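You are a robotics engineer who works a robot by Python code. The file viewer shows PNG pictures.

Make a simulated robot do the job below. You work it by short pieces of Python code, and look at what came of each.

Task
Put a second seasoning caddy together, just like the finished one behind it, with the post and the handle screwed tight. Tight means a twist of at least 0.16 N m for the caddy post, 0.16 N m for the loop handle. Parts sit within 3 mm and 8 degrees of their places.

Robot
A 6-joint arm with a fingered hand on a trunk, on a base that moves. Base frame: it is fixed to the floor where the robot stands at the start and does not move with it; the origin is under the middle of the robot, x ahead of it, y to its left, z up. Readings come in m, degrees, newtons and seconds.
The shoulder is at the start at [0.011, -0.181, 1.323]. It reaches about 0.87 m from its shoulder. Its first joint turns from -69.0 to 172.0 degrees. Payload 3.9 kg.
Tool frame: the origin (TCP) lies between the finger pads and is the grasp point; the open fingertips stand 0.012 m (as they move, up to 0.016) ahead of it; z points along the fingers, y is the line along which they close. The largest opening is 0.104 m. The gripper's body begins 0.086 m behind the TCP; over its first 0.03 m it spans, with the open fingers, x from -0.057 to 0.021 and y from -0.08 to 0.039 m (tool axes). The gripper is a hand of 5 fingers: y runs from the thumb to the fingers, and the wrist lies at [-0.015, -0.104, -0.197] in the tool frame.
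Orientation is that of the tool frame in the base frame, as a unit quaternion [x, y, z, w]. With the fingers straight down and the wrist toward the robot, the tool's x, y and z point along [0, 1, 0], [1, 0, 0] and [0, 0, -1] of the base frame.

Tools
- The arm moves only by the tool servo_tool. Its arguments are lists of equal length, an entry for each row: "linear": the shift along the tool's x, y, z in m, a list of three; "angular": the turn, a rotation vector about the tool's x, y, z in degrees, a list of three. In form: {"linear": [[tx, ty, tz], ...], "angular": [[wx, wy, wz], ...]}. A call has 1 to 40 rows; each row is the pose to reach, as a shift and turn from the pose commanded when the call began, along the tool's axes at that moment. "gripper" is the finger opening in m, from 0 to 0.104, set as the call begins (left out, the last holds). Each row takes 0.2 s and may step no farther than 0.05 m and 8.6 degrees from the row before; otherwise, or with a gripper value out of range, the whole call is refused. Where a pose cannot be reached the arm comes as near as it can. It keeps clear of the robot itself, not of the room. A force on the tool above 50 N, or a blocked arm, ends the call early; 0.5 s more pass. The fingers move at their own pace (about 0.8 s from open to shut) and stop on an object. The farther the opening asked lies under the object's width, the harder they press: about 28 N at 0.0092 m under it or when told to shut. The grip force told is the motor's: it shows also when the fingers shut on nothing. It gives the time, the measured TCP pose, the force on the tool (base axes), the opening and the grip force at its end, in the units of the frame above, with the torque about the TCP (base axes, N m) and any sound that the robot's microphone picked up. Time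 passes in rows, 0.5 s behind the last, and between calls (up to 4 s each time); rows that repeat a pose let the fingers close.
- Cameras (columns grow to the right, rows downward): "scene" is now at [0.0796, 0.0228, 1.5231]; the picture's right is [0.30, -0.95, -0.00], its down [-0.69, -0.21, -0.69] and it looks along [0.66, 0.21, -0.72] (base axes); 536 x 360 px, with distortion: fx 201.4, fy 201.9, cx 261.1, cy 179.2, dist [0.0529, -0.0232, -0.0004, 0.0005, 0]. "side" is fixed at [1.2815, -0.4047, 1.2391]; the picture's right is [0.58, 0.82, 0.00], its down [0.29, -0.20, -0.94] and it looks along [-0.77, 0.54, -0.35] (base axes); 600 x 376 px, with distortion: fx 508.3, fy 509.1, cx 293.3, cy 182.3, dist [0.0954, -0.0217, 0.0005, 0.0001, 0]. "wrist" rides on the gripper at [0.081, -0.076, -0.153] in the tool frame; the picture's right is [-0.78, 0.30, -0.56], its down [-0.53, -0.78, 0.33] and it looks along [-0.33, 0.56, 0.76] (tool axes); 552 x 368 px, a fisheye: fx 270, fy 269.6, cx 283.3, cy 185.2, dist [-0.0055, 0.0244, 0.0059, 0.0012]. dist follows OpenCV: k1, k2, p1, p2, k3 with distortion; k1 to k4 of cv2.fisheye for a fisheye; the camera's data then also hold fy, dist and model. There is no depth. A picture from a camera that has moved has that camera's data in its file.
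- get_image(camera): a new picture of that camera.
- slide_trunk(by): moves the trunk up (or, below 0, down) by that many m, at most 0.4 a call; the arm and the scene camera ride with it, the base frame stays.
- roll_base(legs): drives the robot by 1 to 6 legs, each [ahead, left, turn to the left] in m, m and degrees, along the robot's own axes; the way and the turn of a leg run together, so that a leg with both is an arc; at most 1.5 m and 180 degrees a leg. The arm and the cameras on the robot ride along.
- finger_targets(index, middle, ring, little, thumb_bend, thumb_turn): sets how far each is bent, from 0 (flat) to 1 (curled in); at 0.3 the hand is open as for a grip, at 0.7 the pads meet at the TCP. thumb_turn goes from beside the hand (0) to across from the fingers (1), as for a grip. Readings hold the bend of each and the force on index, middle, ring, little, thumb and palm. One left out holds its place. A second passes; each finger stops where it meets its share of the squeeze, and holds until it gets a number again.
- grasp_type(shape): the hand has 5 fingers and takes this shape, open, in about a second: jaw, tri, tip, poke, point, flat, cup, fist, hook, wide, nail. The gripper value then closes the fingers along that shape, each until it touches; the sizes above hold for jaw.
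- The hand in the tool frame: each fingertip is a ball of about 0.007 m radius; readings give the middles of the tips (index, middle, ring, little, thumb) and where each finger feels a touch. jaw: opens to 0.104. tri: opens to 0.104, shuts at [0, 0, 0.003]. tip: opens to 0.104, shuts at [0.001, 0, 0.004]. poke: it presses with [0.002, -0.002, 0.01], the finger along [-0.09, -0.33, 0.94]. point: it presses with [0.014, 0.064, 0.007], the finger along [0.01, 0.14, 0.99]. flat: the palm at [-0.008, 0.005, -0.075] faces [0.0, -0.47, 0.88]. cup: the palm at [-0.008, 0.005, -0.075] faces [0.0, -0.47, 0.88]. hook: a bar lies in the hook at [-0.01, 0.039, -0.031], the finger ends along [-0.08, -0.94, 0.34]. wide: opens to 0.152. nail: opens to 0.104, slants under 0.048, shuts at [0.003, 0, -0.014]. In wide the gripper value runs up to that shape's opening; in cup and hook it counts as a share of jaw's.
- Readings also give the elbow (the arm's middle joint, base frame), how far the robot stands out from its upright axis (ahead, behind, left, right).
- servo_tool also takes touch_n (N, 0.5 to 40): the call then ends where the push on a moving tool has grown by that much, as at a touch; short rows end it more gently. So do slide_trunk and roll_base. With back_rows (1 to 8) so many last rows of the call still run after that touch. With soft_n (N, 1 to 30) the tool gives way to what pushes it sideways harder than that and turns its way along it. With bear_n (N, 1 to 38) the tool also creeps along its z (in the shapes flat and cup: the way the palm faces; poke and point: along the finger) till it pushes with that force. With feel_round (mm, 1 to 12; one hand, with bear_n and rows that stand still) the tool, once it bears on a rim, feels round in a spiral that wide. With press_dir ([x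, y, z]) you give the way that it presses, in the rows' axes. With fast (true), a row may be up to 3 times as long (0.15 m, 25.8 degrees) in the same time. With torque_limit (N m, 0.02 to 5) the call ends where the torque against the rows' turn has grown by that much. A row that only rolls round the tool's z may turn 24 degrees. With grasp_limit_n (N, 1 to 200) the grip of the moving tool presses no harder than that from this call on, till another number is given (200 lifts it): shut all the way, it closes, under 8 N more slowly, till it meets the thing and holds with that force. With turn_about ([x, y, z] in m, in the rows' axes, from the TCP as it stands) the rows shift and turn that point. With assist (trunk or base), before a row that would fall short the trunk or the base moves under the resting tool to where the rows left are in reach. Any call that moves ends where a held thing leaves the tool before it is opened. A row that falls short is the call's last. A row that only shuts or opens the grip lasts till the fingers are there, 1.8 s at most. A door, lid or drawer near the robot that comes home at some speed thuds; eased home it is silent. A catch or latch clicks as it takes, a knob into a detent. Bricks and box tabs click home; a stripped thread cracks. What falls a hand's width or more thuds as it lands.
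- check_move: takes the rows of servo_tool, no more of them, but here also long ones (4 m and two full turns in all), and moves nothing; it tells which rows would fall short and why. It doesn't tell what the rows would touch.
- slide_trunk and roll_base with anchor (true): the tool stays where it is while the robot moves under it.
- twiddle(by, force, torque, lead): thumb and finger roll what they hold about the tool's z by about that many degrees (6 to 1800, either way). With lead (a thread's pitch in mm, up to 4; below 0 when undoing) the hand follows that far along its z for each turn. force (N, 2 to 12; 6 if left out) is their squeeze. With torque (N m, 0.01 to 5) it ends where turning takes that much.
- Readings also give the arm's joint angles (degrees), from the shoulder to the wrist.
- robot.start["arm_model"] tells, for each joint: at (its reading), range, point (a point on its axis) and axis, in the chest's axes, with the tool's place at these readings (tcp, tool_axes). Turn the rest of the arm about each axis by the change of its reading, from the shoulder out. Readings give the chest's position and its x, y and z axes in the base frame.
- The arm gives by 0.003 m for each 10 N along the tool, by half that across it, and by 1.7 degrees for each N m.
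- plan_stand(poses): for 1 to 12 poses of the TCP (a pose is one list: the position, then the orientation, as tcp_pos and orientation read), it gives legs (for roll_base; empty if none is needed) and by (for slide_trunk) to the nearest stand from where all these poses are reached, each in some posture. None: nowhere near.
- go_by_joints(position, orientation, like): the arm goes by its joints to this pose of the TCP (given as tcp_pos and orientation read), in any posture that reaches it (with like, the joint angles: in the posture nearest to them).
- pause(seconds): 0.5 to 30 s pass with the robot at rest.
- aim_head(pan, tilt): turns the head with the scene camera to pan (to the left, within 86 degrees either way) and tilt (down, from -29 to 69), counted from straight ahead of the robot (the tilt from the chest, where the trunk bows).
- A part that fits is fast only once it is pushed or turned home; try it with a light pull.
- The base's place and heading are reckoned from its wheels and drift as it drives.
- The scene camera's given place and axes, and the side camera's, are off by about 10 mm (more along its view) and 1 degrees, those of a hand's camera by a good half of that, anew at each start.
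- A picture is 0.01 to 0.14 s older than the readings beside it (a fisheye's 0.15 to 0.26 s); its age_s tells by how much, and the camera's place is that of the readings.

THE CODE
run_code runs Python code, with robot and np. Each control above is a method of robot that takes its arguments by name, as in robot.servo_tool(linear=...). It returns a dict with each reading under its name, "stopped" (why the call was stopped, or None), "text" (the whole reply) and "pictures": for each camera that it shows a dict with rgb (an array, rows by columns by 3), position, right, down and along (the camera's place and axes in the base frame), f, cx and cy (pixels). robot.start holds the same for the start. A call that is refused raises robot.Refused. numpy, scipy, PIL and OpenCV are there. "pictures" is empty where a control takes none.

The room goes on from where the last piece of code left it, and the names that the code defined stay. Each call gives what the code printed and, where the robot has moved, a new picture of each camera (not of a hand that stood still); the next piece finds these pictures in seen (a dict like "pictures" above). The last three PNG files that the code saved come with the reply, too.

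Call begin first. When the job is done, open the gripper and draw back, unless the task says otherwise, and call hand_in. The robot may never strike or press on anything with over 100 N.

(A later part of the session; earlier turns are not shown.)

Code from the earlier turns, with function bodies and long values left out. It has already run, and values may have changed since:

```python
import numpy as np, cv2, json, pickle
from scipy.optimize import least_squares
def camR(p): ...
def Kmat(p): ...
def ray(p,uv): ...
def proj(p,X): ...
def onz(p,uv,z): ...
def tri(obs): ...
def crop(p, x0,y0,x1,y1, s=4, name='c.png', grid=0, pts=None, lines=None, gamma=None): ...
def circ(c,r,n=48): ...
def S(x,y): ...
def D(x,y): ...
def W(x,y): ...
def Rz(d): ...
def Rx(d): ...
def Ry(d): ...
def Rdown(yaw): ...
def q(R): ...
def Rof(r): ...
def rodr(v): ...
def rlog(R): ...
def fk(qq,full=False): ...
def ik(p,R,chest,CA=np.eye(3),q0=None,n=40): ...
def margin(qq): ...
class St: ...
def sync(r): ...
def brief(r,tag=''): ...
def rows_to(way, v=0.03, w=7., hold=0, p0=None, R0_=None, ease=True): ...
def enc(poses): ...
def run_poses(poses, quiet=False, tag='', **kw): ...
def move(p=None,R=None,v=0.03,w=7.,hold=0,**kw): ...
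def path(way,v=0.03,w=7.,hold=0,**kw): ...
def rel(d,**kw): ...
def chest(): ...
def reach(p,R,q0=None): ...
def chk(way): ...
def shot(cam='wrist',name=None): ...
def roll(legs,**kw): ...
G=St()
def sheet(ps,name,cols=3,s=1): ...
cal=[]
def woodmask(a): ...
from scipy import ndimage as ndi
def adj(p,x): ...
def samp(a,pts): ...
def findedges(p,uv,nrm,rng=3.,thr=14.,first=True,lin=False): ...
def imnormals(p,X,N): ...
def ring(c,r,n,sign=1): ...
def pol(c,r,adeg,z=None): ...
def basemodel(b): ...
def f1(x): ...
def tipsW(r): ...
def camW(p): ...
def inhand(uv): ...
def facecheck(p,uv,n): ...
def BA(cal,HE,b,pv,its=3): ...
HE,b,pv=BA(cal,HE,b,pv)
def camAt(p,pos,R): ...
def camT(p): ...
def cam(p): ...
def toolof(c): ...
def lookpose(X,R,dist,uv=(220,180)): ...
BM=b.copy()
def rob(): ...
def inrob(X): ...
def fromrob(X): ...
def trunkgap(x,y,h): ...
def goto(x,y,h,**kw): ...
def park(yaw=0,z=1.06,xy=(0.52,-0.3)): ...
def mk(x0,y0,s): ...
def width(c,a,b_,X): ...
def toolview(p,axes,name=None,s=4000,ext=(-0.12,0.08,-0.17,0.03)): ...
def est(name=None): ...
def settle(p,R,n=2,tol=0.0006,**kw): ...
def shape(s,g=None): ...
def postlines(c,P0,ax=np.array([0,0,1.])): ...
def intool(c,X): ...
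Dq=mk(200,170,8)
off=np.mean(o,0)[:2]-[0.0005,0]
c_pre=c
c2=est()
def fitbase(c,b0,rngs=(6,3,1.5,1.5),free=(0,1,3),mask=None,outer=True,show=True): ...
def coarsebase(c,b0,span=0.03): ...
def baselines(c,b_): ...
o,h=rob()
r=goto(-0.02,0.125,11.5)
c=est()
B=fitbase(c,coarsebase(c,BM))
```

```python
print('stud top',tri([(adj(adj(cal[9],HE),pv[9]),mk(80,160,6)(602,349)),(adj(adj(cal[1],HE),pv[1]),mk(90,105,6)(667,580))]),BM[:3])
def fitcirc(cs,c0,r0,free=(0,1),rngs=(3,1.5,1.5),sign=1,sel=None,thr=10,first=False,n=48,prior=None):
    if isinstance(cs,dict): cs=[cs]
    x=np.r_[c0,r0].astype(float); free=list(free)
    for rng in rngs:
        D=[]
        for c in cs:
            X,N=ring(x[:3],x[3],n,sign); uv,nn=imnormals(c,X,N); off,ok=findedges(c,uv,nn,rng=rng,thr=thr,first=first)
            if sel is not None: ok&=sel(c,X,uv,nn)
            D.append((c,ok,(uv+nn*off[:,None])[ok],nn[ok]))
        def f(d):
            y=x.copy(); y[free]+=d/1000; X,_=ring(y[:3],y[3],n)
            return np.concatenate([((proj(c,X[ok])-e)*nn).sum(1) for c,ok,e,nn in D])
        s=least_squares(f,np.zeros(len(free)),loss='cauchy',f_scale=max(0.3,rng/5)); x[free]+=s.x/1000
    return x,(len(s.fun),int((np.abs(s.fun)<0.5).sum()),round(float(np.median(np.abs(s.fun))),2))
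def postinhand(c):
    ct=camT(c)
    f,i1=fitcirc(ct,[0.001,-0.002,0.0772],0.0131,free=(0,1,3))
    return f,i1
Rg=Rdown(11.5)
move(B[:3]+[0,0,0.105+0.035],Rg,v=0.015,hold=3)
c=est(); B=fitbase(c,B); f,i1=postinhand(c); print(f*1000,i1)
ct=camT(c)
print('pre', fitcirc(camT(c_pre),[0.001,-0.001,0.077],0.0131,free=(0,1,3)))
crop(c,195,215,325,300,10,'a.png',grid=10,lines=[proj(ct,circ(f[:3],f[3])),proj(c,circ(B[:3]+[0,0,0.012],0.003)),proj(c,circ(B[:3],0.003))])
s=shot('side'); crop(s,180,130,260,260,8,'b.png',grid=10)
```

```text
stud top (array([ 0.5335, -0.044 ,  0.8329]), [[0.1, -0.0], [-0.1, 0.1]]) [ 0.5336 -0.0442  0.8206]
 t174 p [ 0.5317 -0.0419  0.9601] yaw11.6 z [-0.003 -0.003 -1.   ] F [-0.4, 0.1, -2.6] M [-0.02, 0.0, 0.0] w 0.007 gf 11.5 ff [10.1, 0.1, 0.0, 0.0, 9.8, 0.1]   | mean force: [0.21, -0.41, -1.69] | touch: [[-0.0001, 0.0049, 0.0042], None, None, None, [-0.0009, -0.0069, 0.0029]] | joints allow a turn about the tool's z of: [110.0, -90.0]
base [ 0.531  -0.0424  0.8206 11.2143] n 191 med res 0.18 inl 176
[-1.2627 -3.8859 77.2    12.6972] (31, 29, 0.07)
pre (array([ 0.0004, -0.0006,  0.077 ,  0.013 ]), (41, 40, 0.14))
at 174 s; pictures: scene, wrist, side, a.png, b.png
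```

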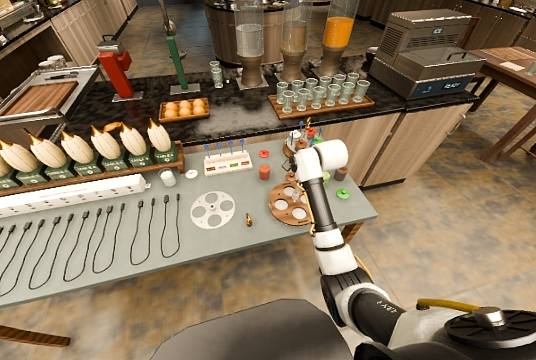

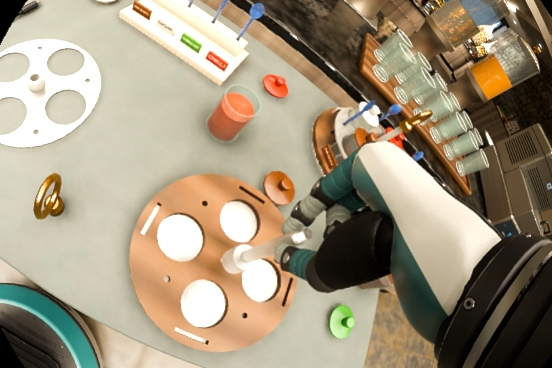

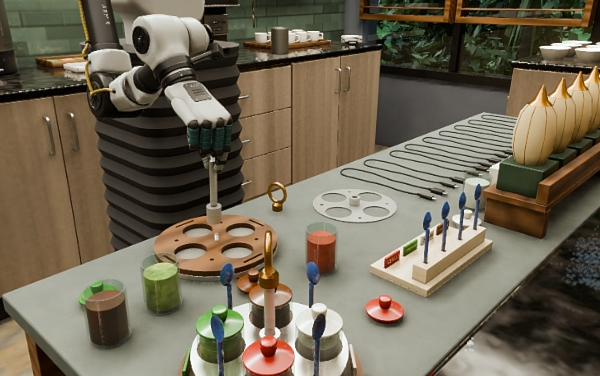

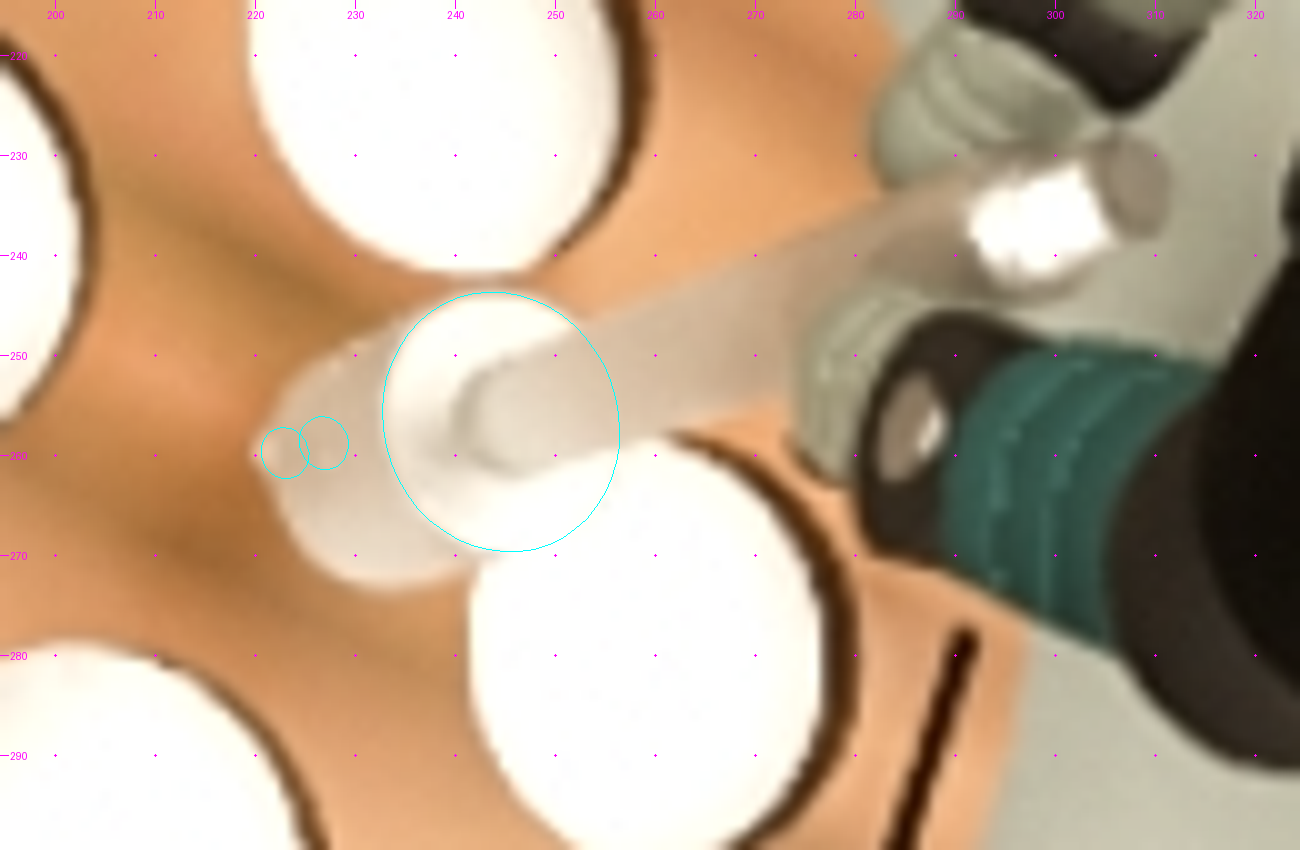

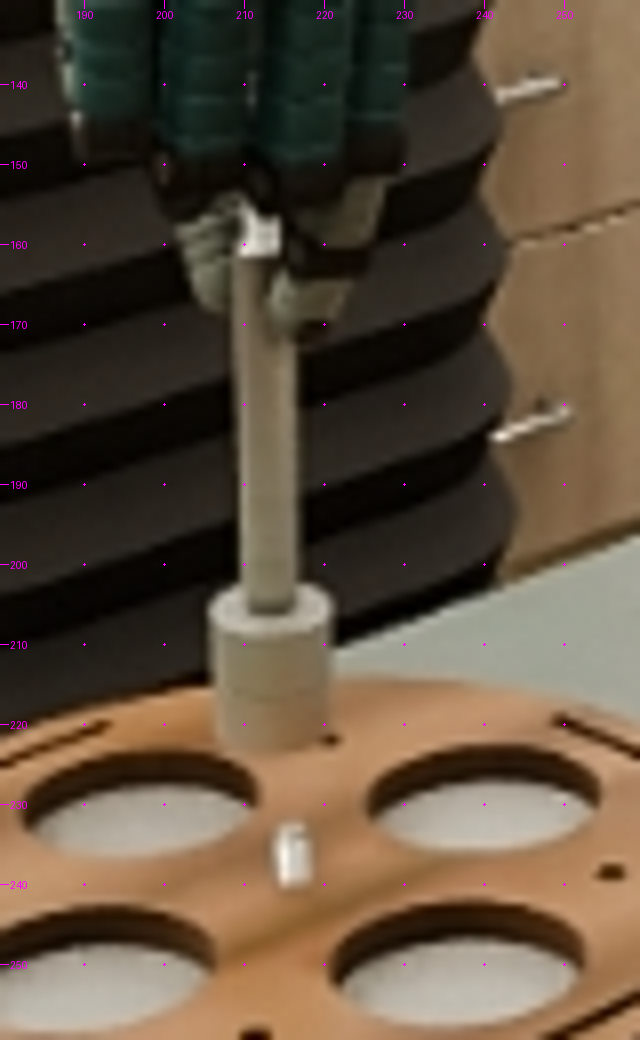

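```python
def alignR(R,a,target=np.array([0,0,-1.])):
    w_=R@a; ax=np.cross(w_,target); s=np.linalg.norm(ax)
    return R if s<1e-9 else rodr(ax/s*np.arctan2(s,w_@target))@R
def servo_to(c,pt_tool,X,R,**kw):
    """move so that tool point pt_tool comes to X with orientation R, relative to estimate c"""
    dp=(np.array(X)-R@pt_tool)-c['tp']; dR=R@c['tR'].T
    kw.setdefault('v',0.008); kw.setdefault('hold',2); kw.setdefault('quiet',True)
    return move(G.p+dp,dR@G.R,**kw)
pinch=np.array([0.0003,-0.0008,0.0035])
def poststate():
    global B,f
    c=est(); B=fitbase(c,B,rngs=(3,1.5,1.5),show=False)
    f,i1=fitcirc(camT(c),f[:3],0.0128,free=(0,1,3)); a=f[:3]-pinch; a/=np.linalg.norm(a); bot=f[:3]+a*0.0277
    bw=c['tp']+c['tR']@bot
    print('foot',(f*1000).round(1),i1,'tilt',np.degrees((c['tR']@a)[:2]).round(1),'bottom-stud mm',((bw-B[:3]-[0,0,0.012])*1000).round(1),'B',B[:4])
    return c,a,bot
for gap in (0.008,0.004,0.004):
    c,a,bot=poststate()
    servo_to(c,bot,B[:3]+[0,0,0.012+gap],alignR(c['tR'],a))
c,a,bot=poststate()
s=shot('side'); crop(s,190,190,245,255,14,'b.png',grid=5)
crop(c,195,215,325,300,8,'a.png',grid=10,lines=[proj(camT(c),circ(f[:3],f[3])),proj(c,circ(B[:3]+[0,0,0.016],0.0128)),proj(c,circ(B[:3]+[0,0,0.0437],0.0128))])
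```

```text
foot [-1.2 -3.9 77.2 12.7] (33, 30, 0.1) tilt [-2.3 -1.7] bottom-stud mm [-4.6 -1.3 21.9] B [ 0.5311 -0.0424  0.8206 11.2358]
foot [ 0.3 -3.5 77.2 12.8] (39, 30, 0.15) tilt [0.3 1.7] bottom-stud mm [-1.4  2.2  9.9] B [ 0.5329 -0.0403  0.8206 11.1202]
foot [-0.5 -3.4 77.2 13.2] (36, 29, 0.14) tilt [ 0.1 -0.7] bottom-stud mm [ 1.5 -1.2  3.1] B [ 0.5311 -0.0417  0.8206 11.204 ]
foot [-0.8 -4.2 77.2 12.8] (35, 31, 0.15) tilt [-0.4 -0.5] bottom-stud mm [-0.5 -1.   3.9] B [ 0.5305 -0.0421  0.8206 11.1773]
at 177 s; pictures: scene, wrist, side, b.png, a.png
```

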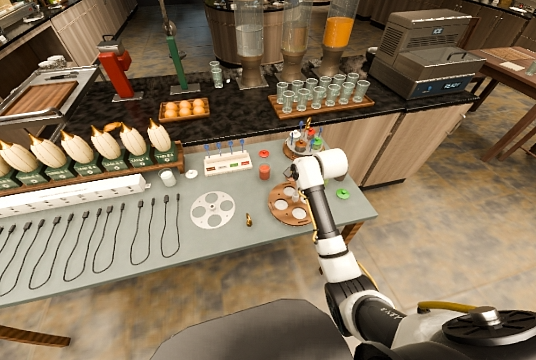

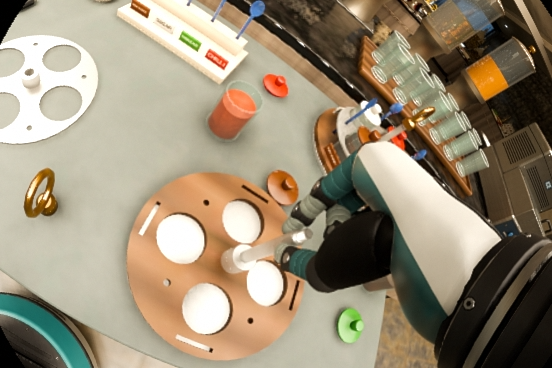

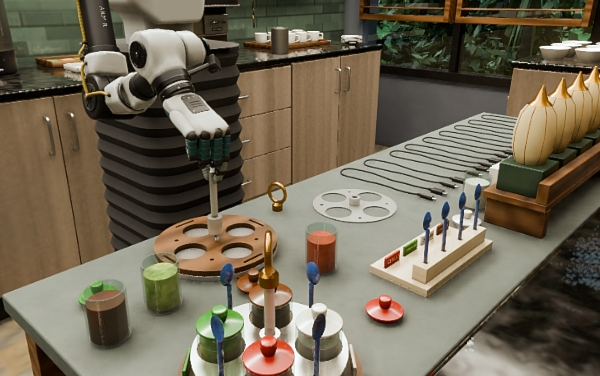

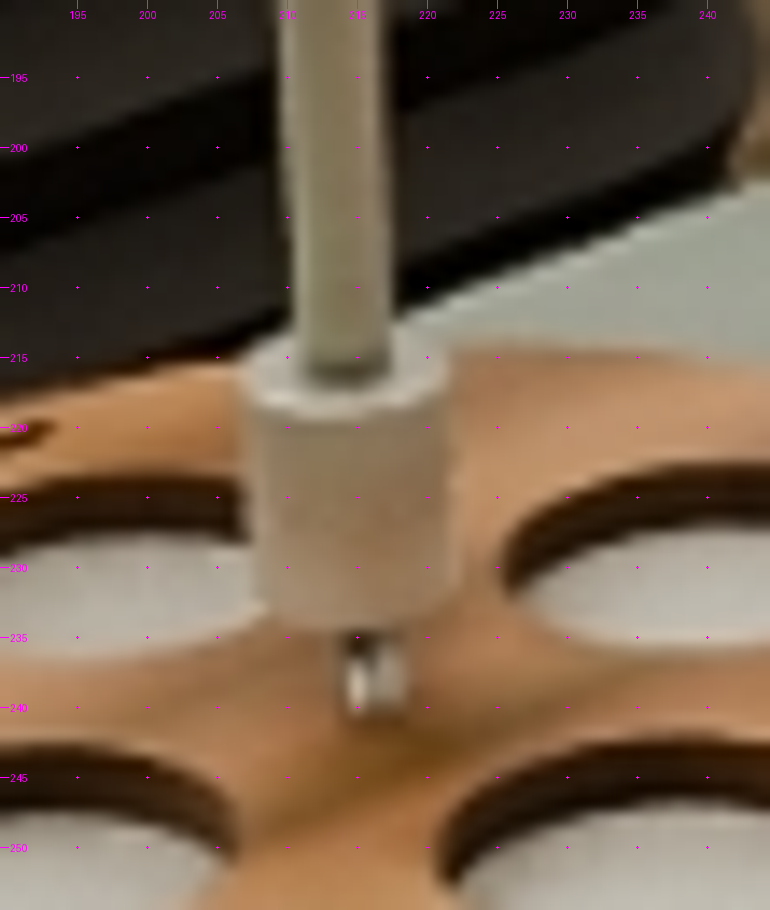

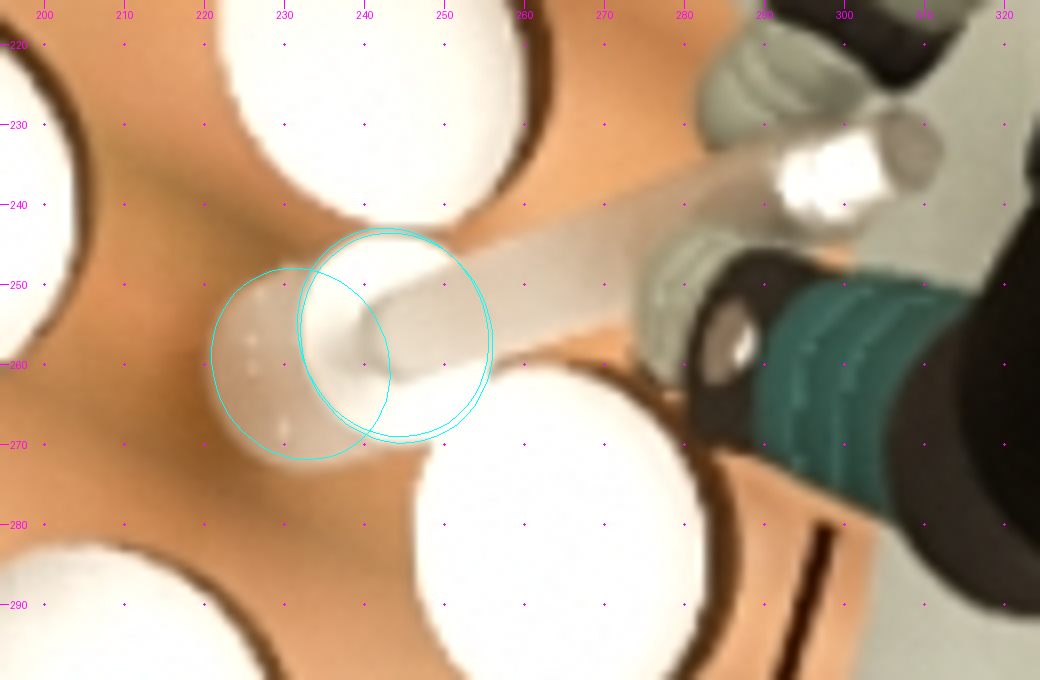

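```python
rel([0.0006,0.0012,0],hold=5,quiet=True)
c,a,bot=poststate()
s=shot('side'); i1=crop(s,190,190,245,255,10,None,grid=5)
r=rel([0,0,-0.012],v=0.0007,touch_n=2.5)
r=robot.pause(seconds=1); G.last=r; brief(r)
c,a,bot=poststate()
s=shot('side'); sheet([i1,crop(s,190,190,245,255,10,None,grid=5)],'b.png',2)
```

```text
foot [-0.2 -4.  77.2 12.8] (41, 29, 0.19) tilt [-0.5  0. ] bottom-stud mm [-0.2  1.   4.3] B [ 0.5309 -0.0412  0.8206 11.1855]
!! err 0.0076 0.1
 t181 p [ 0.533  -0.0404  0.9372] yaw11.4 z [ 0.033  0.015 -0.999] F [0.3, 0.1, 0.6] M [-0.01, 0.01, -0.01] w 0.0071 gf 12.6 ff [10.5, 0.0, 0.0, 0.0, 10.2, 0.0] STOP:stopped in row 11: the force on the tool changed by as much as was asked; the commanded pose now lies on the row's line, as far along as the tool got  | touch: [[0.0003, 0.0049, 0.003], None, None, None, [-0.001, -0.0068, 0.0028]] | joints allow a turn about the tool's z of: [120.0, -100.0] | stopped in row 11: the force on the tool changed by as much as was asked; the commanded pose now lies on the row's line, as far along as the tool got
 t182 p [ 0.5331 -0.0404  0.9373] yaw11.4 z [ 0.033  0.015 -0.999] F [-0.3, -0.3, -0.6] M [0.0, -0.01, 0.01] w 0.0071 gf 12.0 ff [10.6, 0.0, 0.0, 0.0, 10.2, 0.0]   | mean force: [0.07, -0.22, -0.5] | touch: [[0.0006, 0.0048, 0.0038], None, None, None, [-0.0013, -0.0074, 0.0034]]
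foot [-1.2 -4.4 77.2 12.8] (40, 37, 0.17) tilt [-0.6 -0.8] bottom-stud mm [-0.  -0.3 -0.6] B [ 0.5311 -0.0418  0.8206 11.1213]
at 182 s; pictures: scene, wrist, side, b.png
```

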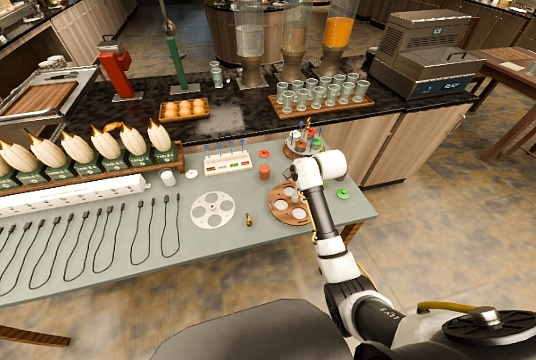

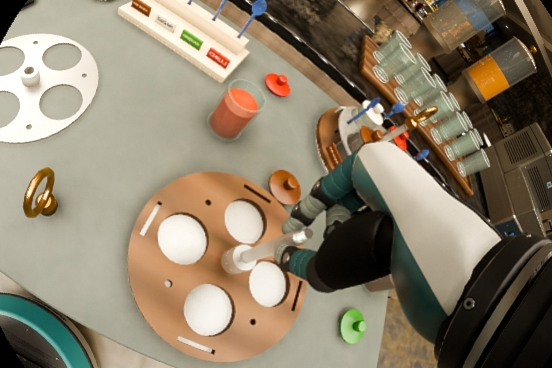

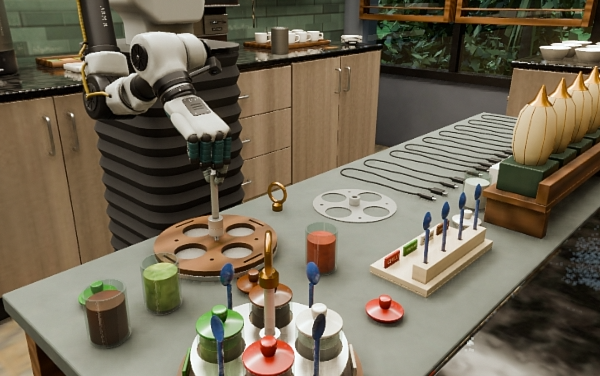

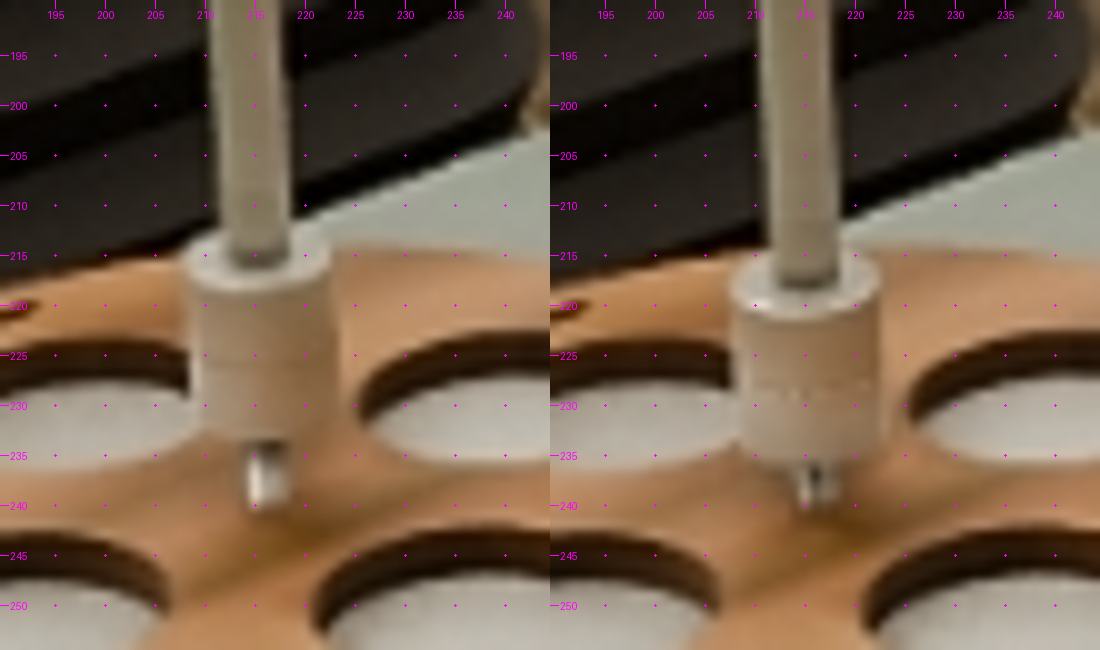

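```python
def turnposes(S,deg,step=7.,dz=0.):
    n=int(np.ceil(abs(deg)/step)); S=np.array(S,float)
    return [(S+Rz(deg*i/n)@(G.p-S)+[0,0,dz*i/n],Rz(deg*i/n)@G.R) for i in range(1,n+1)]
S=G.p+G.R@pinch
r=move(hold=4,bear_n=4); 
r=run_poses(turnposes(S,-70,5),bear_n=4,torque_limit=0.1); print(r['text'])
r=robot.pause(seconds=1); G.last=r; brief(r)
c,a,bot=poststate()
s=shot('side'); crop(s,190,190,245,255,10,'b.png',grid=5)
```

```text
t183 p [ 0.533  -0.0399  0.9369] yaw11.4 z [ 0.037  0.016 -0.999] F [-0.9, 0.3, 2.5] M [0.04, -0.01, 0.0] w 0.0071 gf 11.9 ff [10.8, 0.0, 0.0, 0.1, 10.7, 0.0]   | mean force: [-0.23, -0.5, 1.58] | touch: [[0.0, 0.005, 0.0043], None, None, None, [-0.0009, -0.0071, 0.0033]] | joints allow a turn about the tool's z of: [120.0, -100.0]
 t186 p [ 0.5333 -0.0417  0.9296] yaw-58.7 z [ 0.027 -0.03  -0.999] F [1.6, -1.5, 3.3] M [-0.03, -0.01, 0.02] w 0.0065 gf 11.7 ff [14.0, 0.0, 0.1, 0.0, 10.7, 0.0]   | touch: [[-0.0011, 0.006, 0.0038], None, None, None, [-0.0009, -0.004, 0.0013]] | joints allow a turn about the tool's z of: [50.0, -170.0]
clock: 186.0
tcp_pos: [0.5333, -0.0417, 0.9296]
orientation: [0.963, 0.27, 0.009, 0.018]
contact_force: [1.6, -1.5, 3.3]
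moment: [-0.03, -0.01, 0.02]
gripper_width: 0.0065
grip_force: 11.7
shape: tip
bend: [0.67, 1.0, 1.0, 1.0, 0.66, 1.0]
finger forces: [14.0, 0.0, 0.1, 0.0, 10.7, 0.0]
fingertips: [[0.0014, 0.0092, 0.0042], [-0.0085, -0.0019, -0.0577], [-0.025, -0.0035, -0.066], [-0.0369, -0.0055, -0.0698], [0.0001, -0.0114, 0.0026]]
touch: [[-0.0011, 0.006, 0.0038], -, -, -, [-0.0009, -0.004, 0.0013]]
joint angles: [24.1, -8.6, 0.0, 81.6, -44.8, -90.2, 65.9]
elbow: [0.1633, 0.0293, 1.0359]
joints allow a turn about the tool's z of: [50.0, -170.0]
trunk travel left (down, up): [-0.425, 0.032]
robot x, y, heading: [-0.0241, 0.1247, 11.2]
stands out: [0.551, 0.312, 0.284, 0.317]
chest position: [-0.0528, 0.118, 1.3224]
chest axes: [[0.9814, 0.1918, -0.0045], [-0.1918, 0.9814, 0.0018], [0.0048, -0.0009, 1.0]]
head pan, tilt: [-14.9, 48.1]
 t187 p [ 0.5334 -0.0418  0.9297] yaw-58.8 z [ 0.025 -0.03  -0.999] F [3.1, -1.6, 3.7] M [-0.02, 0.02, 0.01] w 0.0063 gf 11.9 ff [13.3, 0.0, 0.1, 0.0, 9.9, 0.0]   | mean force: [2.7, -1.22, 3.6] | touch: [[-0.001, 0.0067, 0.0032], None, None, None, [-0.0009, -0.0058, 0.0022]]
foot [-2.2 -2.1 77.2 13.1] (37, 36, 0.08) tilt [-0.7 -1.8] bottom-stud mm [-0.9 -2.6 -7.1] B [ 0.5322 -0.0415  0.8206 11.2078]
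at 187 s; pictures: scene, wrist, side, b.png
```

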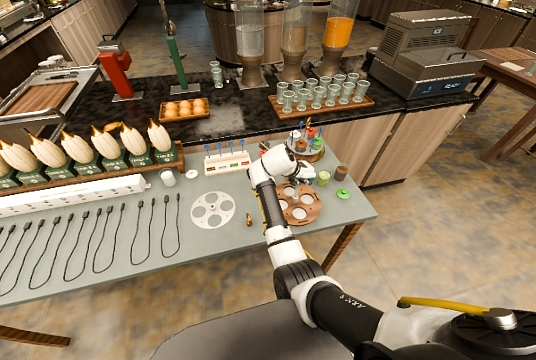

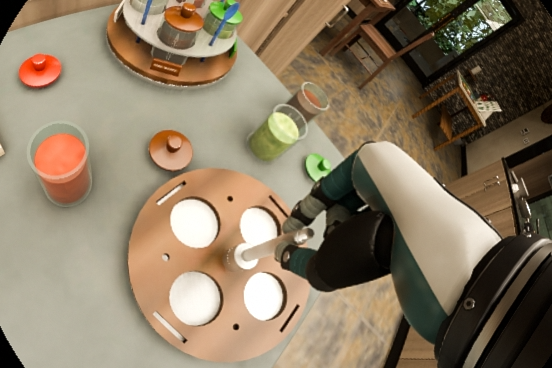

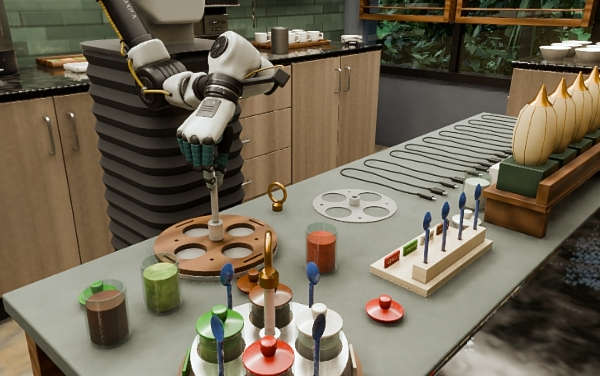

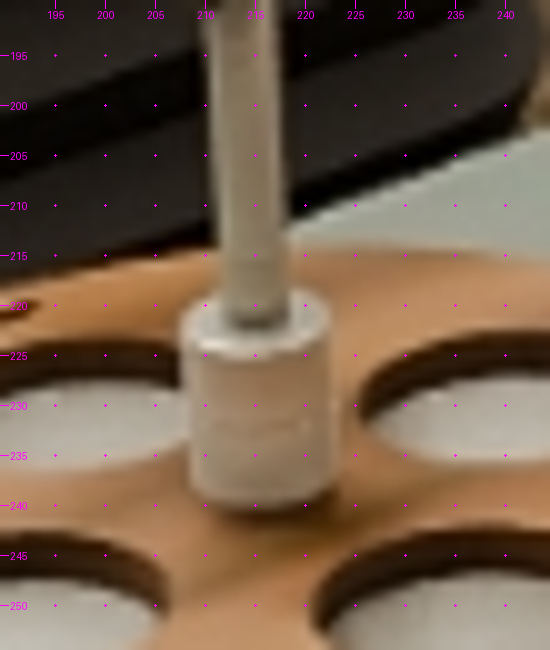

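```python
r=move(gripper=0.025,hold=4)
c=est(); B=fitbase(c,B,rngs=(3,1.5,1.5))
zp=0.9297
servo_to(c,np.array([0.0004,-0.0005,0]),[B[0],B[1],zp],Rdown(-58),hold=3)
r=run_poses(turnposes(G.p,75,7)+[turnposes(G.p,75,7)[-1]]*4)
c=est(); B=fitbase(c,B,rngs=(3,1.5,1.5)); print(c['tp'],intool(c,B[:3]))
s=shot('side'); crop(s,190,150,245,255,9,'b.png',grid=5)
crop(c,195,215,325,300,8,'a.png',grid=10,lines=[proj(c,circ(B[:3]+[0,0,0.0045+h],r_)) for h,r_ in ((0,0.0128),(0.0277,0.0128),(0.1125,0.0055),(0.1235,0.003))])
```

```text
t190 p [ 0.5339 -0.0419  0.931 ] yaw-58.8 z [ 0.025 -0.028 -0.999] F [0.2, -0.1, -0.8] M [0.0, -0.01, -0.01] w 0.0274 gf 0.1 ff [0.0, 0.0, 0.0, 0.1, 0.0, 0.1]   | mean force: [0.13, -0.49, 0.04] | joints allow a turn about the tool's z of: [50.0, -170.0]
base [ 0.5329 -0.0417  0.8206 11.1731] n 171 med res 0.17 inl 158
 t194 p [ 0.5321 -0.0427  0.9284] yaw17.4 z [-0.002  0.001 -1.   ] F [0.0, -0.8, -0.2] M [0.01, 0.01, 0.05] w 0.0274 gf 0.0 ff [0.1, 0.0, 0.0, 0.0, 0.0, 0.0]   | mean force: [0.0, 0.0, -0.14] | joints allow a turn about the tool's z of: [130.0, -90.0]
base [ 0.5325 -0.0425  0.8206 11.1217] n 179 med res 0.19 inl 163
[ 0.5324 -0.0427  0.9287] [-0.0001  0.0003  0.1081]
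at 194 s; pictures: scene, wrist, side, b.png, a.png
```

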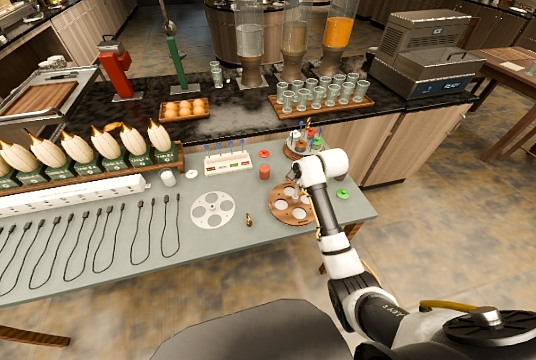

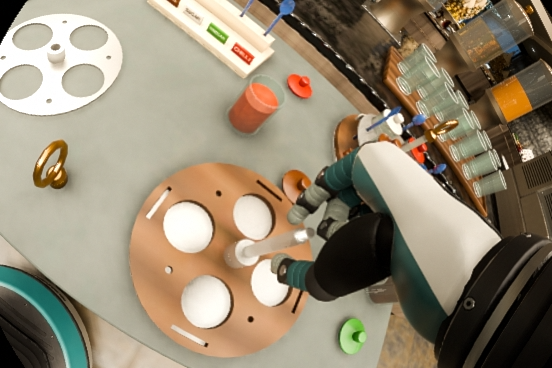

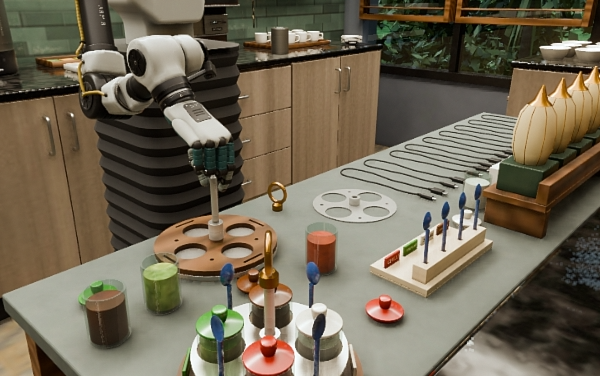

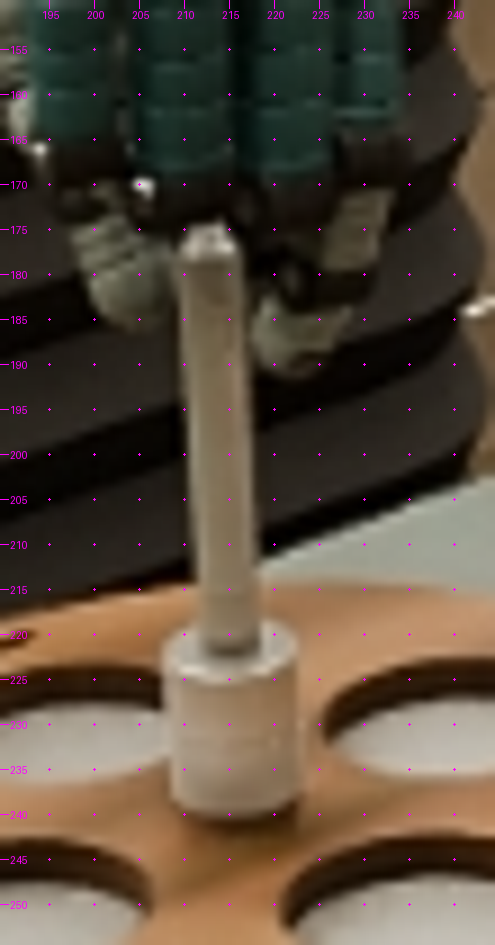

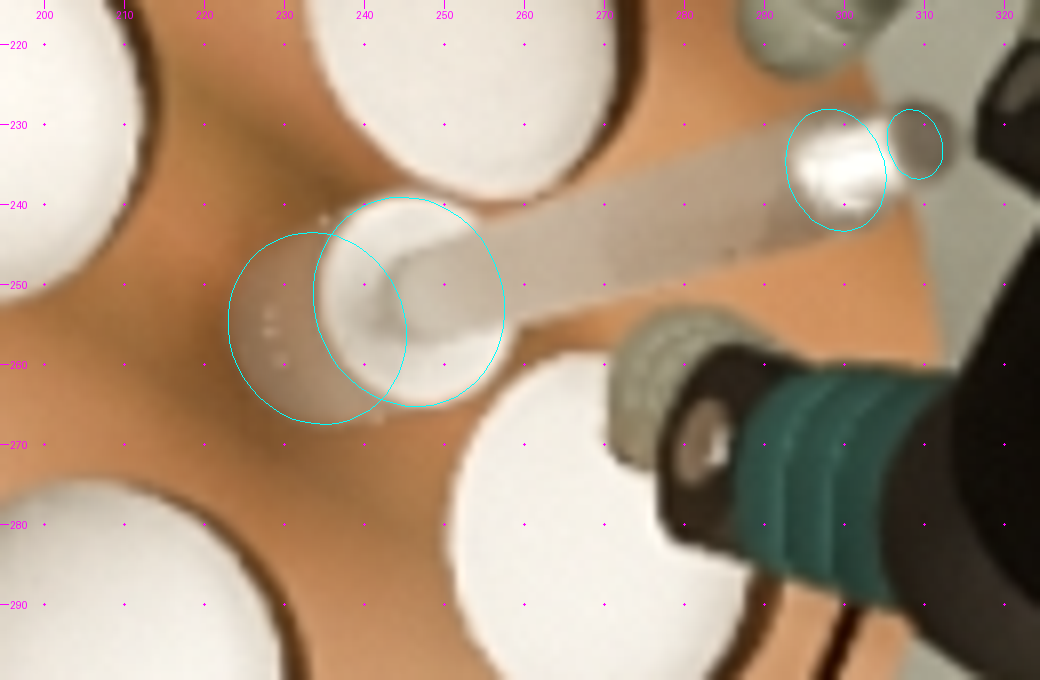

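```python
def posth(c):
    # height of the post's foot top above the base, from the known axis
    x,i=fitcirc(c,B[:3]+[0,0,PH[0]],0.0130,free=(2,3),rngs=(3,2,1.5)); PH[0]=x[2]-B[2]; return round(PH[0]*1000,2),round(x[3]*1000,1),i
PH=[0.033]
print(posth(c))
move(G.p+G.R@[-0.0006,0.0008,0],gripper=0.016,grasp_limit_n=200,hold=3,quiet=True)
r=robot.twiddle(by=720,force=6,lead=1.0,torque=0.08); sync(r); print(r['text'])
c=est(); B=fitbase(c,B,rngs=(3,1.5,1.5)); print(posth(c))
s=shot('side'); crop(s,190,150,245,255,9,'b.png',grid=5)
```

```text
(np.float64(34.73), np.float64(13.0), (41, 38, 0.16))
clock: 268.0
tcp_pos: [0.5269, -0.0464, 0.9249]
orientation: [0.577, 0.817, 0.013, -0.004]
contact_force: [-0.6, -1.0, 0.4]
mean force: [0.2, 0.16, -0.45]
moment: [-0.02, -0.01, 0.0]
gripper_width: 0.0167
grip_force: 0.1
shape: tip
bend: [0.62, 1.0, 1.0, 1.0, 0.67, 1.0]
finger forces: [0.3, 0.0, 0.1, 0.0, 1.1, 0.0]
fingertips: [[0.0054, 0.0184, 0.0045], [-0.0092, -0.0019, -0.0594], [-0.0248, -0.0042, -0.0665], [-0.0371, -0.0054, -0.0701], [-0.0006, -0.0073, 0.0024]]
touch: [[0.0028, 0.0117, 0.0046], -, -, -, [0.0005, -0.0005, 0.0014]]
joint angles: [13.9, 12.8, 0.0, 103.3, 18.0, -79.0, -4.3]
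elbow: [0.1386, -0.1005, 1.0178]
trunk travel left (down, up): [-0.425, 0.032]
robot x, y, heading: [-0.0241, 0.1247, 11.2]
stands out: [0.554, 0.312, 0.284, 0.348]
chest position: [-0.0525, 0.1185, 1.323]
chest axes: [[0.9814, 0.1918, -0.0042], [-0.1918, 0.9814, 0.0027], [0.0046, -0.0018, 1.0]]
head pan, tilt: [-14.9, 48.1]
fingers rolled: 720.0
strokes: 18
base [ 0.531  -0.0421  0.8206 11.205 ] n 176 med res 0.16 inl 159
(np.float64(32.68), np.float64(12.9), (42, 37, 0.09))
at 268 s; pictures: scene, wrist, side, b.png
```

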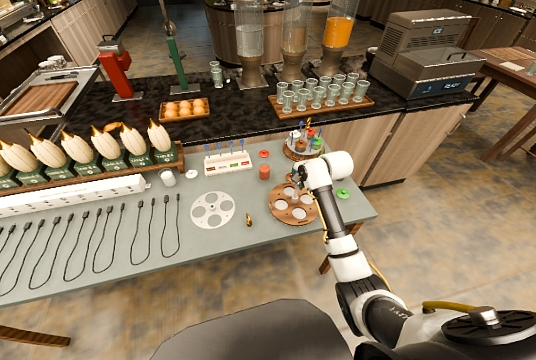

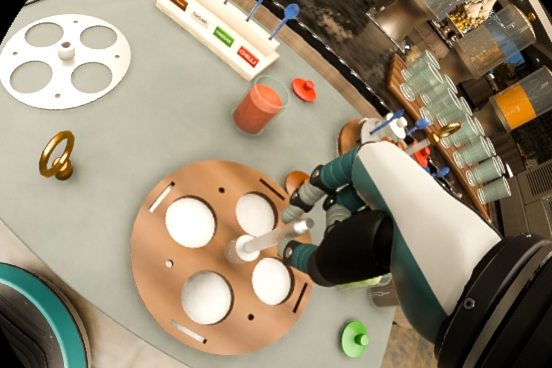

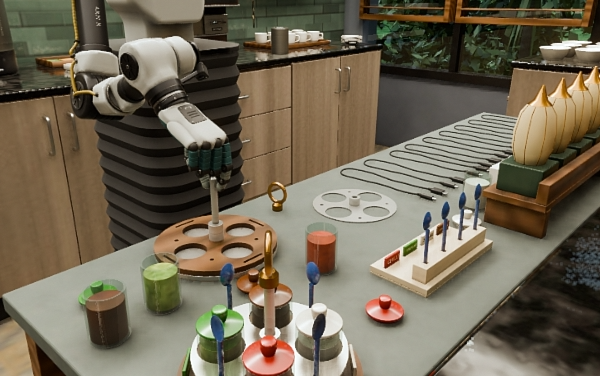

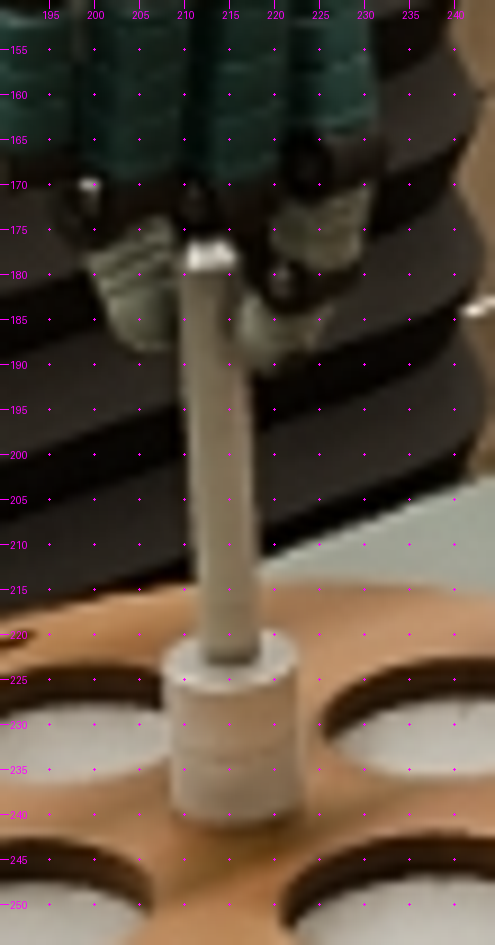

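```python
def recentre(h,yaw,g=0.022):
    global B
    move(gripper=g,hold=3,quiet=True)
    for i in range(2):
        c=est(); B=fitbase(c,B,rngs=(3,1.5,1.5),show=False)
        servo_to(c,np.array([0.0004,-0.0005,0]),B[:3]+[0,0,h],Rdown(yaw),hold=3,v=0.004)
    c=est(); B=fitbase(c,B,rngs=(3,1.5,1.5),show=False); print('axis in tool',intool(c,B[:3])*1000,'B',B[:4]); return c
for k in range(2):
    c=recentre(PH[0]+0.074,17)
    r=robot.twiddle(by=600,force=6,lead=1.0,torque=0.08); sync(r); brief(r)
    c=est(); B=fitbase(c,B,rngs=(3,1.5,1.5)); print(posth(c))
    if r['fingers rolled']<590: break
s=shot('side'); crop(s,190,150,245,255,9,'b.png',grid=5)
```

```text
axis in tool [ -0.1378  -0.775  106.9147] B [ 0.5312 -0.0418  0.8206 11.0807]
 t302 p [ 0.5317 -0.0423  0.925 ] yaw16.8 z [-0.003 -0.    -1.   ] F [-0.1, -0.4, -0.4] M [-0.04, 0.0, 0.01] w 0.0051 gf 0.1 ff [0.0, 0.0, 0.1, 0.0, 0.1, 0.0]   | mean force: [1.5, 0.81, 0.4] | fingers rolled: 603.0 | strokes: 14
base [ 0.5304 -0.043   0.8206 11.065 ] n 183 med res 0.14 inl 165
(np.float64(31.72), np.float64(12.9), (41, 40, 0.08))
axis in tool [  0.134   -0.7707 105.0089] B [ 0.5309 -0.0431  0.8206 11.0602]
 t340 p [ 0.5314 -0.0423  0.9263] yaw17.2 z [ 0.005 -0.004 -1.   ] F [-0.4, -0.2, -1.0] M [0.0, 0.03, -0.02] w 0.0055 gf 0.1 ff [0.0, 0.0, 0.0, 0.0, 0.0, 0.0]   | mean force: [0.81, 0.25, 0.24] | fingers rolled: 603.0 | strokes: 16
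base [ 0.5313 -0.0424  0.8206 11.2285] n 183 med res 0.32 inl 127
(np.float64(30.74), np.float64(13.1), (41, 41, 0.11))
at 340 s; pictures: scene, wrist, side, b.png
```

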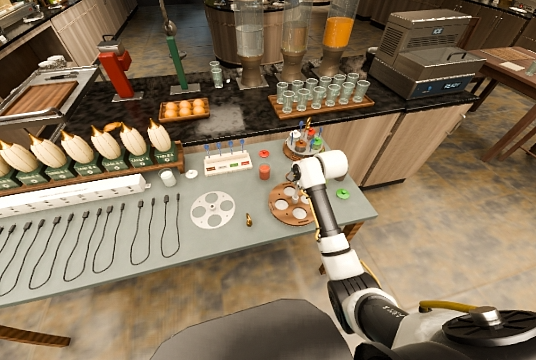

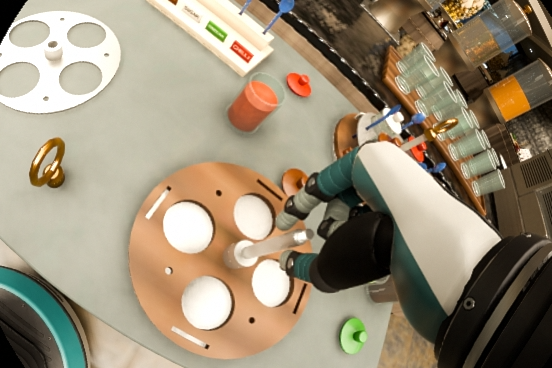

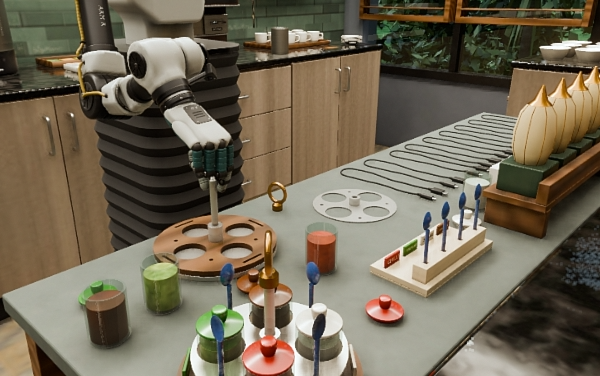

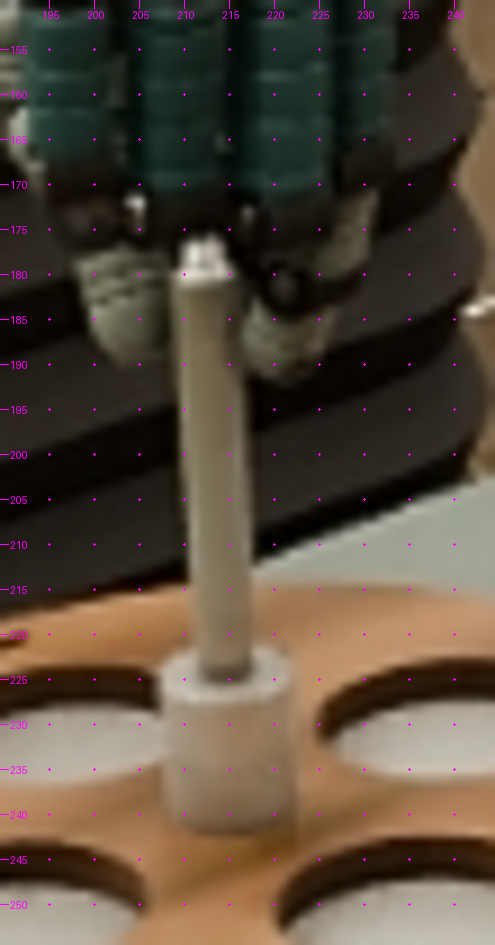

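```python
for k in range(3):
    c=recentre(PH[0]+0.074,17)
    r=robot.twiddle(by=450,force=6,lead=1.0,torque=0.08); sync(r); brief(r)
    c=est(); B=fitbase(c,B,rngs=(3,1.5,1.5)); print(posth(c))
    if r['fingers rolled']<440: print(r['text']); break
s=shot('side'); crop(s,190,150,245,255,9,'b.png',grid=5)
```

```text
axis in tool [  0.3651   0.9064 104.1678] B [ 0.5318 -0.0425  0.8206 11.2144]
 t366 p [ 0.5414 -0.0437  0.9242] yaw-81.5 z [ 0.002  0.004 -1.   ] F [2.2, 1.7, 0.1] M [0.03, -0.01, -0.01] w 0.0004 gf 8.7 ff [0.0, 0.0, 0.1, 0.0, 0.1, 0.0] STOP:the grip shut on nothing  | mean force: [2.59, 1.45, -0.03] | fingers rolled: 175.0 | strokes: 5
base [ 0.533  -0.0428  0.8206 11.0368] n 167 med res 0.30 inl 127
(np.float64(31.85), np.float64(13.3), (38, 36, 0.12))
clock: 366.2
tcp_pos: [0.5414, -0.0437, 0.9242]
orientation: [0.997, 0.074, 0.001, -0.002]
contact_force: [2.2, 1.7, 0.1]
mean force: [2.59, 1.45, -0.03]
moment: [0.03, -0.01, -0.01]
gripper_width: 0.0004
grip_force: 8.7
shape: tip
bend: [0.71, 1.0, 1.0, 1.0, 0.7, 1.0]
finger forces: [0.0, 0.0, 0.1, 0.0, 0.1, 0.0]
fingertips: [[0.0027, 0.0012, 0.0032], [-0.0092, -0.0033, -0.0585], [-0.0244, -0.0049, -0.0652], [-0.0365, -0.0044, -0.0695], [0.0019, -0.0071, 0.0024]]
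joint angles: [32.8, -7.5, 0.0, 67.5, -44.0, -101.2, 88.4]
elbow: [0.2084, 0.0299, 1.0615]
trunk travel left (down, up): [-0.425, 0.032]
robot x, y, heading: [-0.0241, 0.1247, 11.2]
stands out: [0.554, 0.312, 0.284, 0.318]
chest position: [-0.0517, 0.1185, 1.3231]
chest axes: [[0.9814, 0.1918, -0.0053], [-0.1918, 0.9814, 0.0016], [0.0055, -0.0006, 1.0]]
head pan, tilt: [-14.9, 48.1]
fingers rolled: 175.0
strokes: 5
stopped: the grip shut on nothing
at 366 s; pictures: scene, wrist, side, b.png
```

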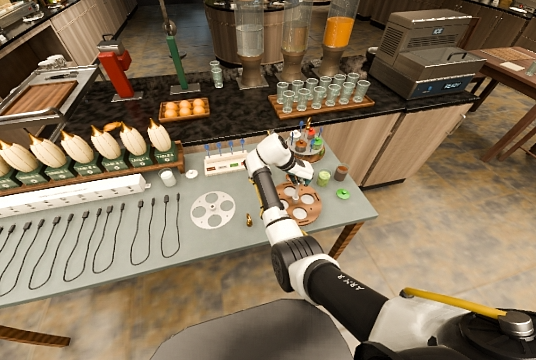

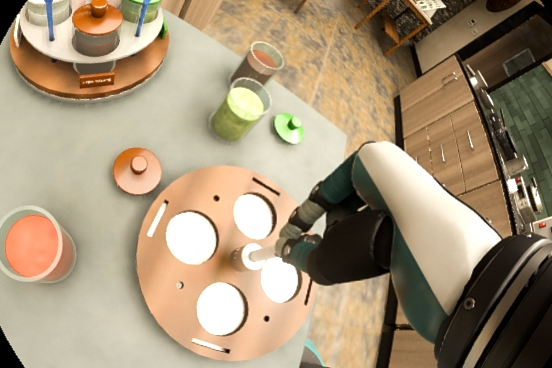

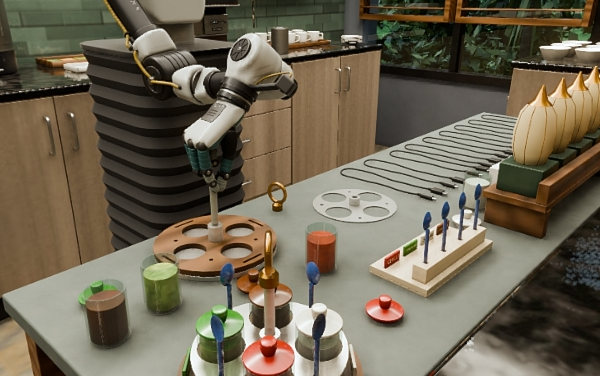

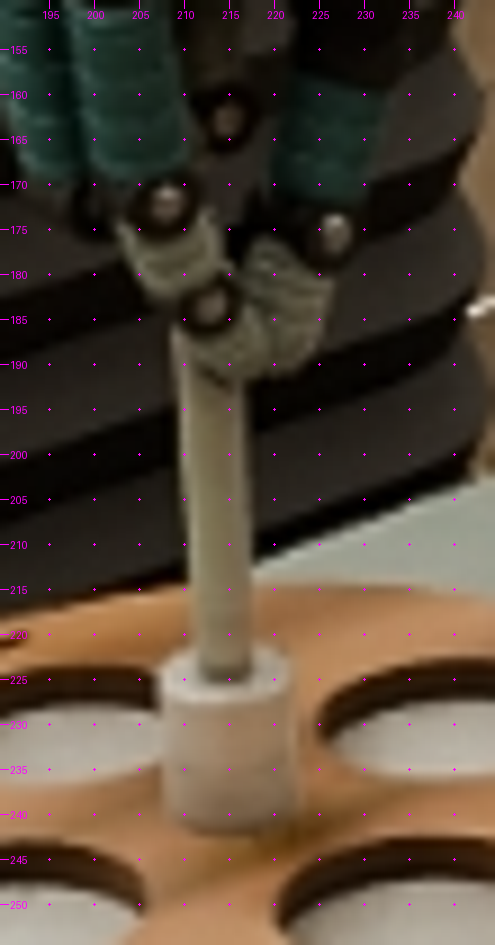

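```python
r=move(gripper=0.03,hold=4)
r=rel([0.002,0.001,0.045],v=0.008,hold=2)
r=run_poses(turnposes(G.p,95,7)); 
move([0.53,-0.07,0.98],Rdown(15),hold=4)
c=est(); B=fitbase(c,B,rngs=(3,1.5,1.5)); print(posth(c))
s=shot('side'); crop(s,190,150,245,255,9,'b.png',grid=5)
crop(c,170,190,280,280,10,'a.png',grid=10,lines=[proj(c,circ(B[:3]+[0,0,h],r_)) for h,r_ in ((0,0.0128),(0.030,0.0128),(0.115,0.0055),(0.126,0.003))])
```

```text
t368 p [ 0.5411 -0.044   0.9242] yaw-81.5 z [ 0.002  0.004 -1.   ] F [-0.3, 0.0, 0.4] M [-0.04, -0.02, 0.0] w 0.0295 gf 0.0 ff [0.1, 0.0, 0.1, 0.0, 0.1, 0.0]   | mean force: [0.57, 0.4, -0.06] | joints allow a turn about the tool's z of: [30.0, -220.0]
 t370 p [ 0.5429 -0.0433  0.9701] yaw-81.5 z [ 0.002  0.004 -1.   ] F [1.0, -0.6, 0.1] M [-0.01, 0.0, 0.03] w 0.0295 gf 0.1 ff [0.0, 0.0, 0.1, 0.0, 0.0, 0.0]   | mean force: [-0.25, 0.17, 0.37] | joints allow a turn about the tool's z of: [20.0, -180.0]
 t373 p [ 0.5426 -0.0438  0.9703] yaw13.5 z [ 0.003 -0.005 -1.   ] F [0.8, -0.1, -0.2] M [0.03, 0.0, 0.02] w 0.0295 gf 0.1 ff [0.0, 0.0, 0.1, 0.0, 0.1, 0.0]   | joints allow a turn about the tool's z of: [110.0, -90.0]
 t374 p [ 0.5288 -0.0689  0.9815] yaw14.7 z [ 0.    -0.003 -1.   ] F [-0.7, -0.7, 0.8] M [-0.01, 0.0, -0.02] w 0.0295 gf 0.0 ff [0.0, 0.1, 0.0, 0.1, 0.0, 0.0]   | mean force: [0.25, 0.13, 0.18] | joints allow a turn about the tool's z of: [110.0, -80.0]
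base [ 0.5309 -0.0439  0.8206 11.1691] n 205 med res 0.20 inl 182
(np.float64(30.29), np.float64(13.0), (41, 40, 0.09))
at 375 s; pictures: scene, wrist, side, b.png, a.png
```

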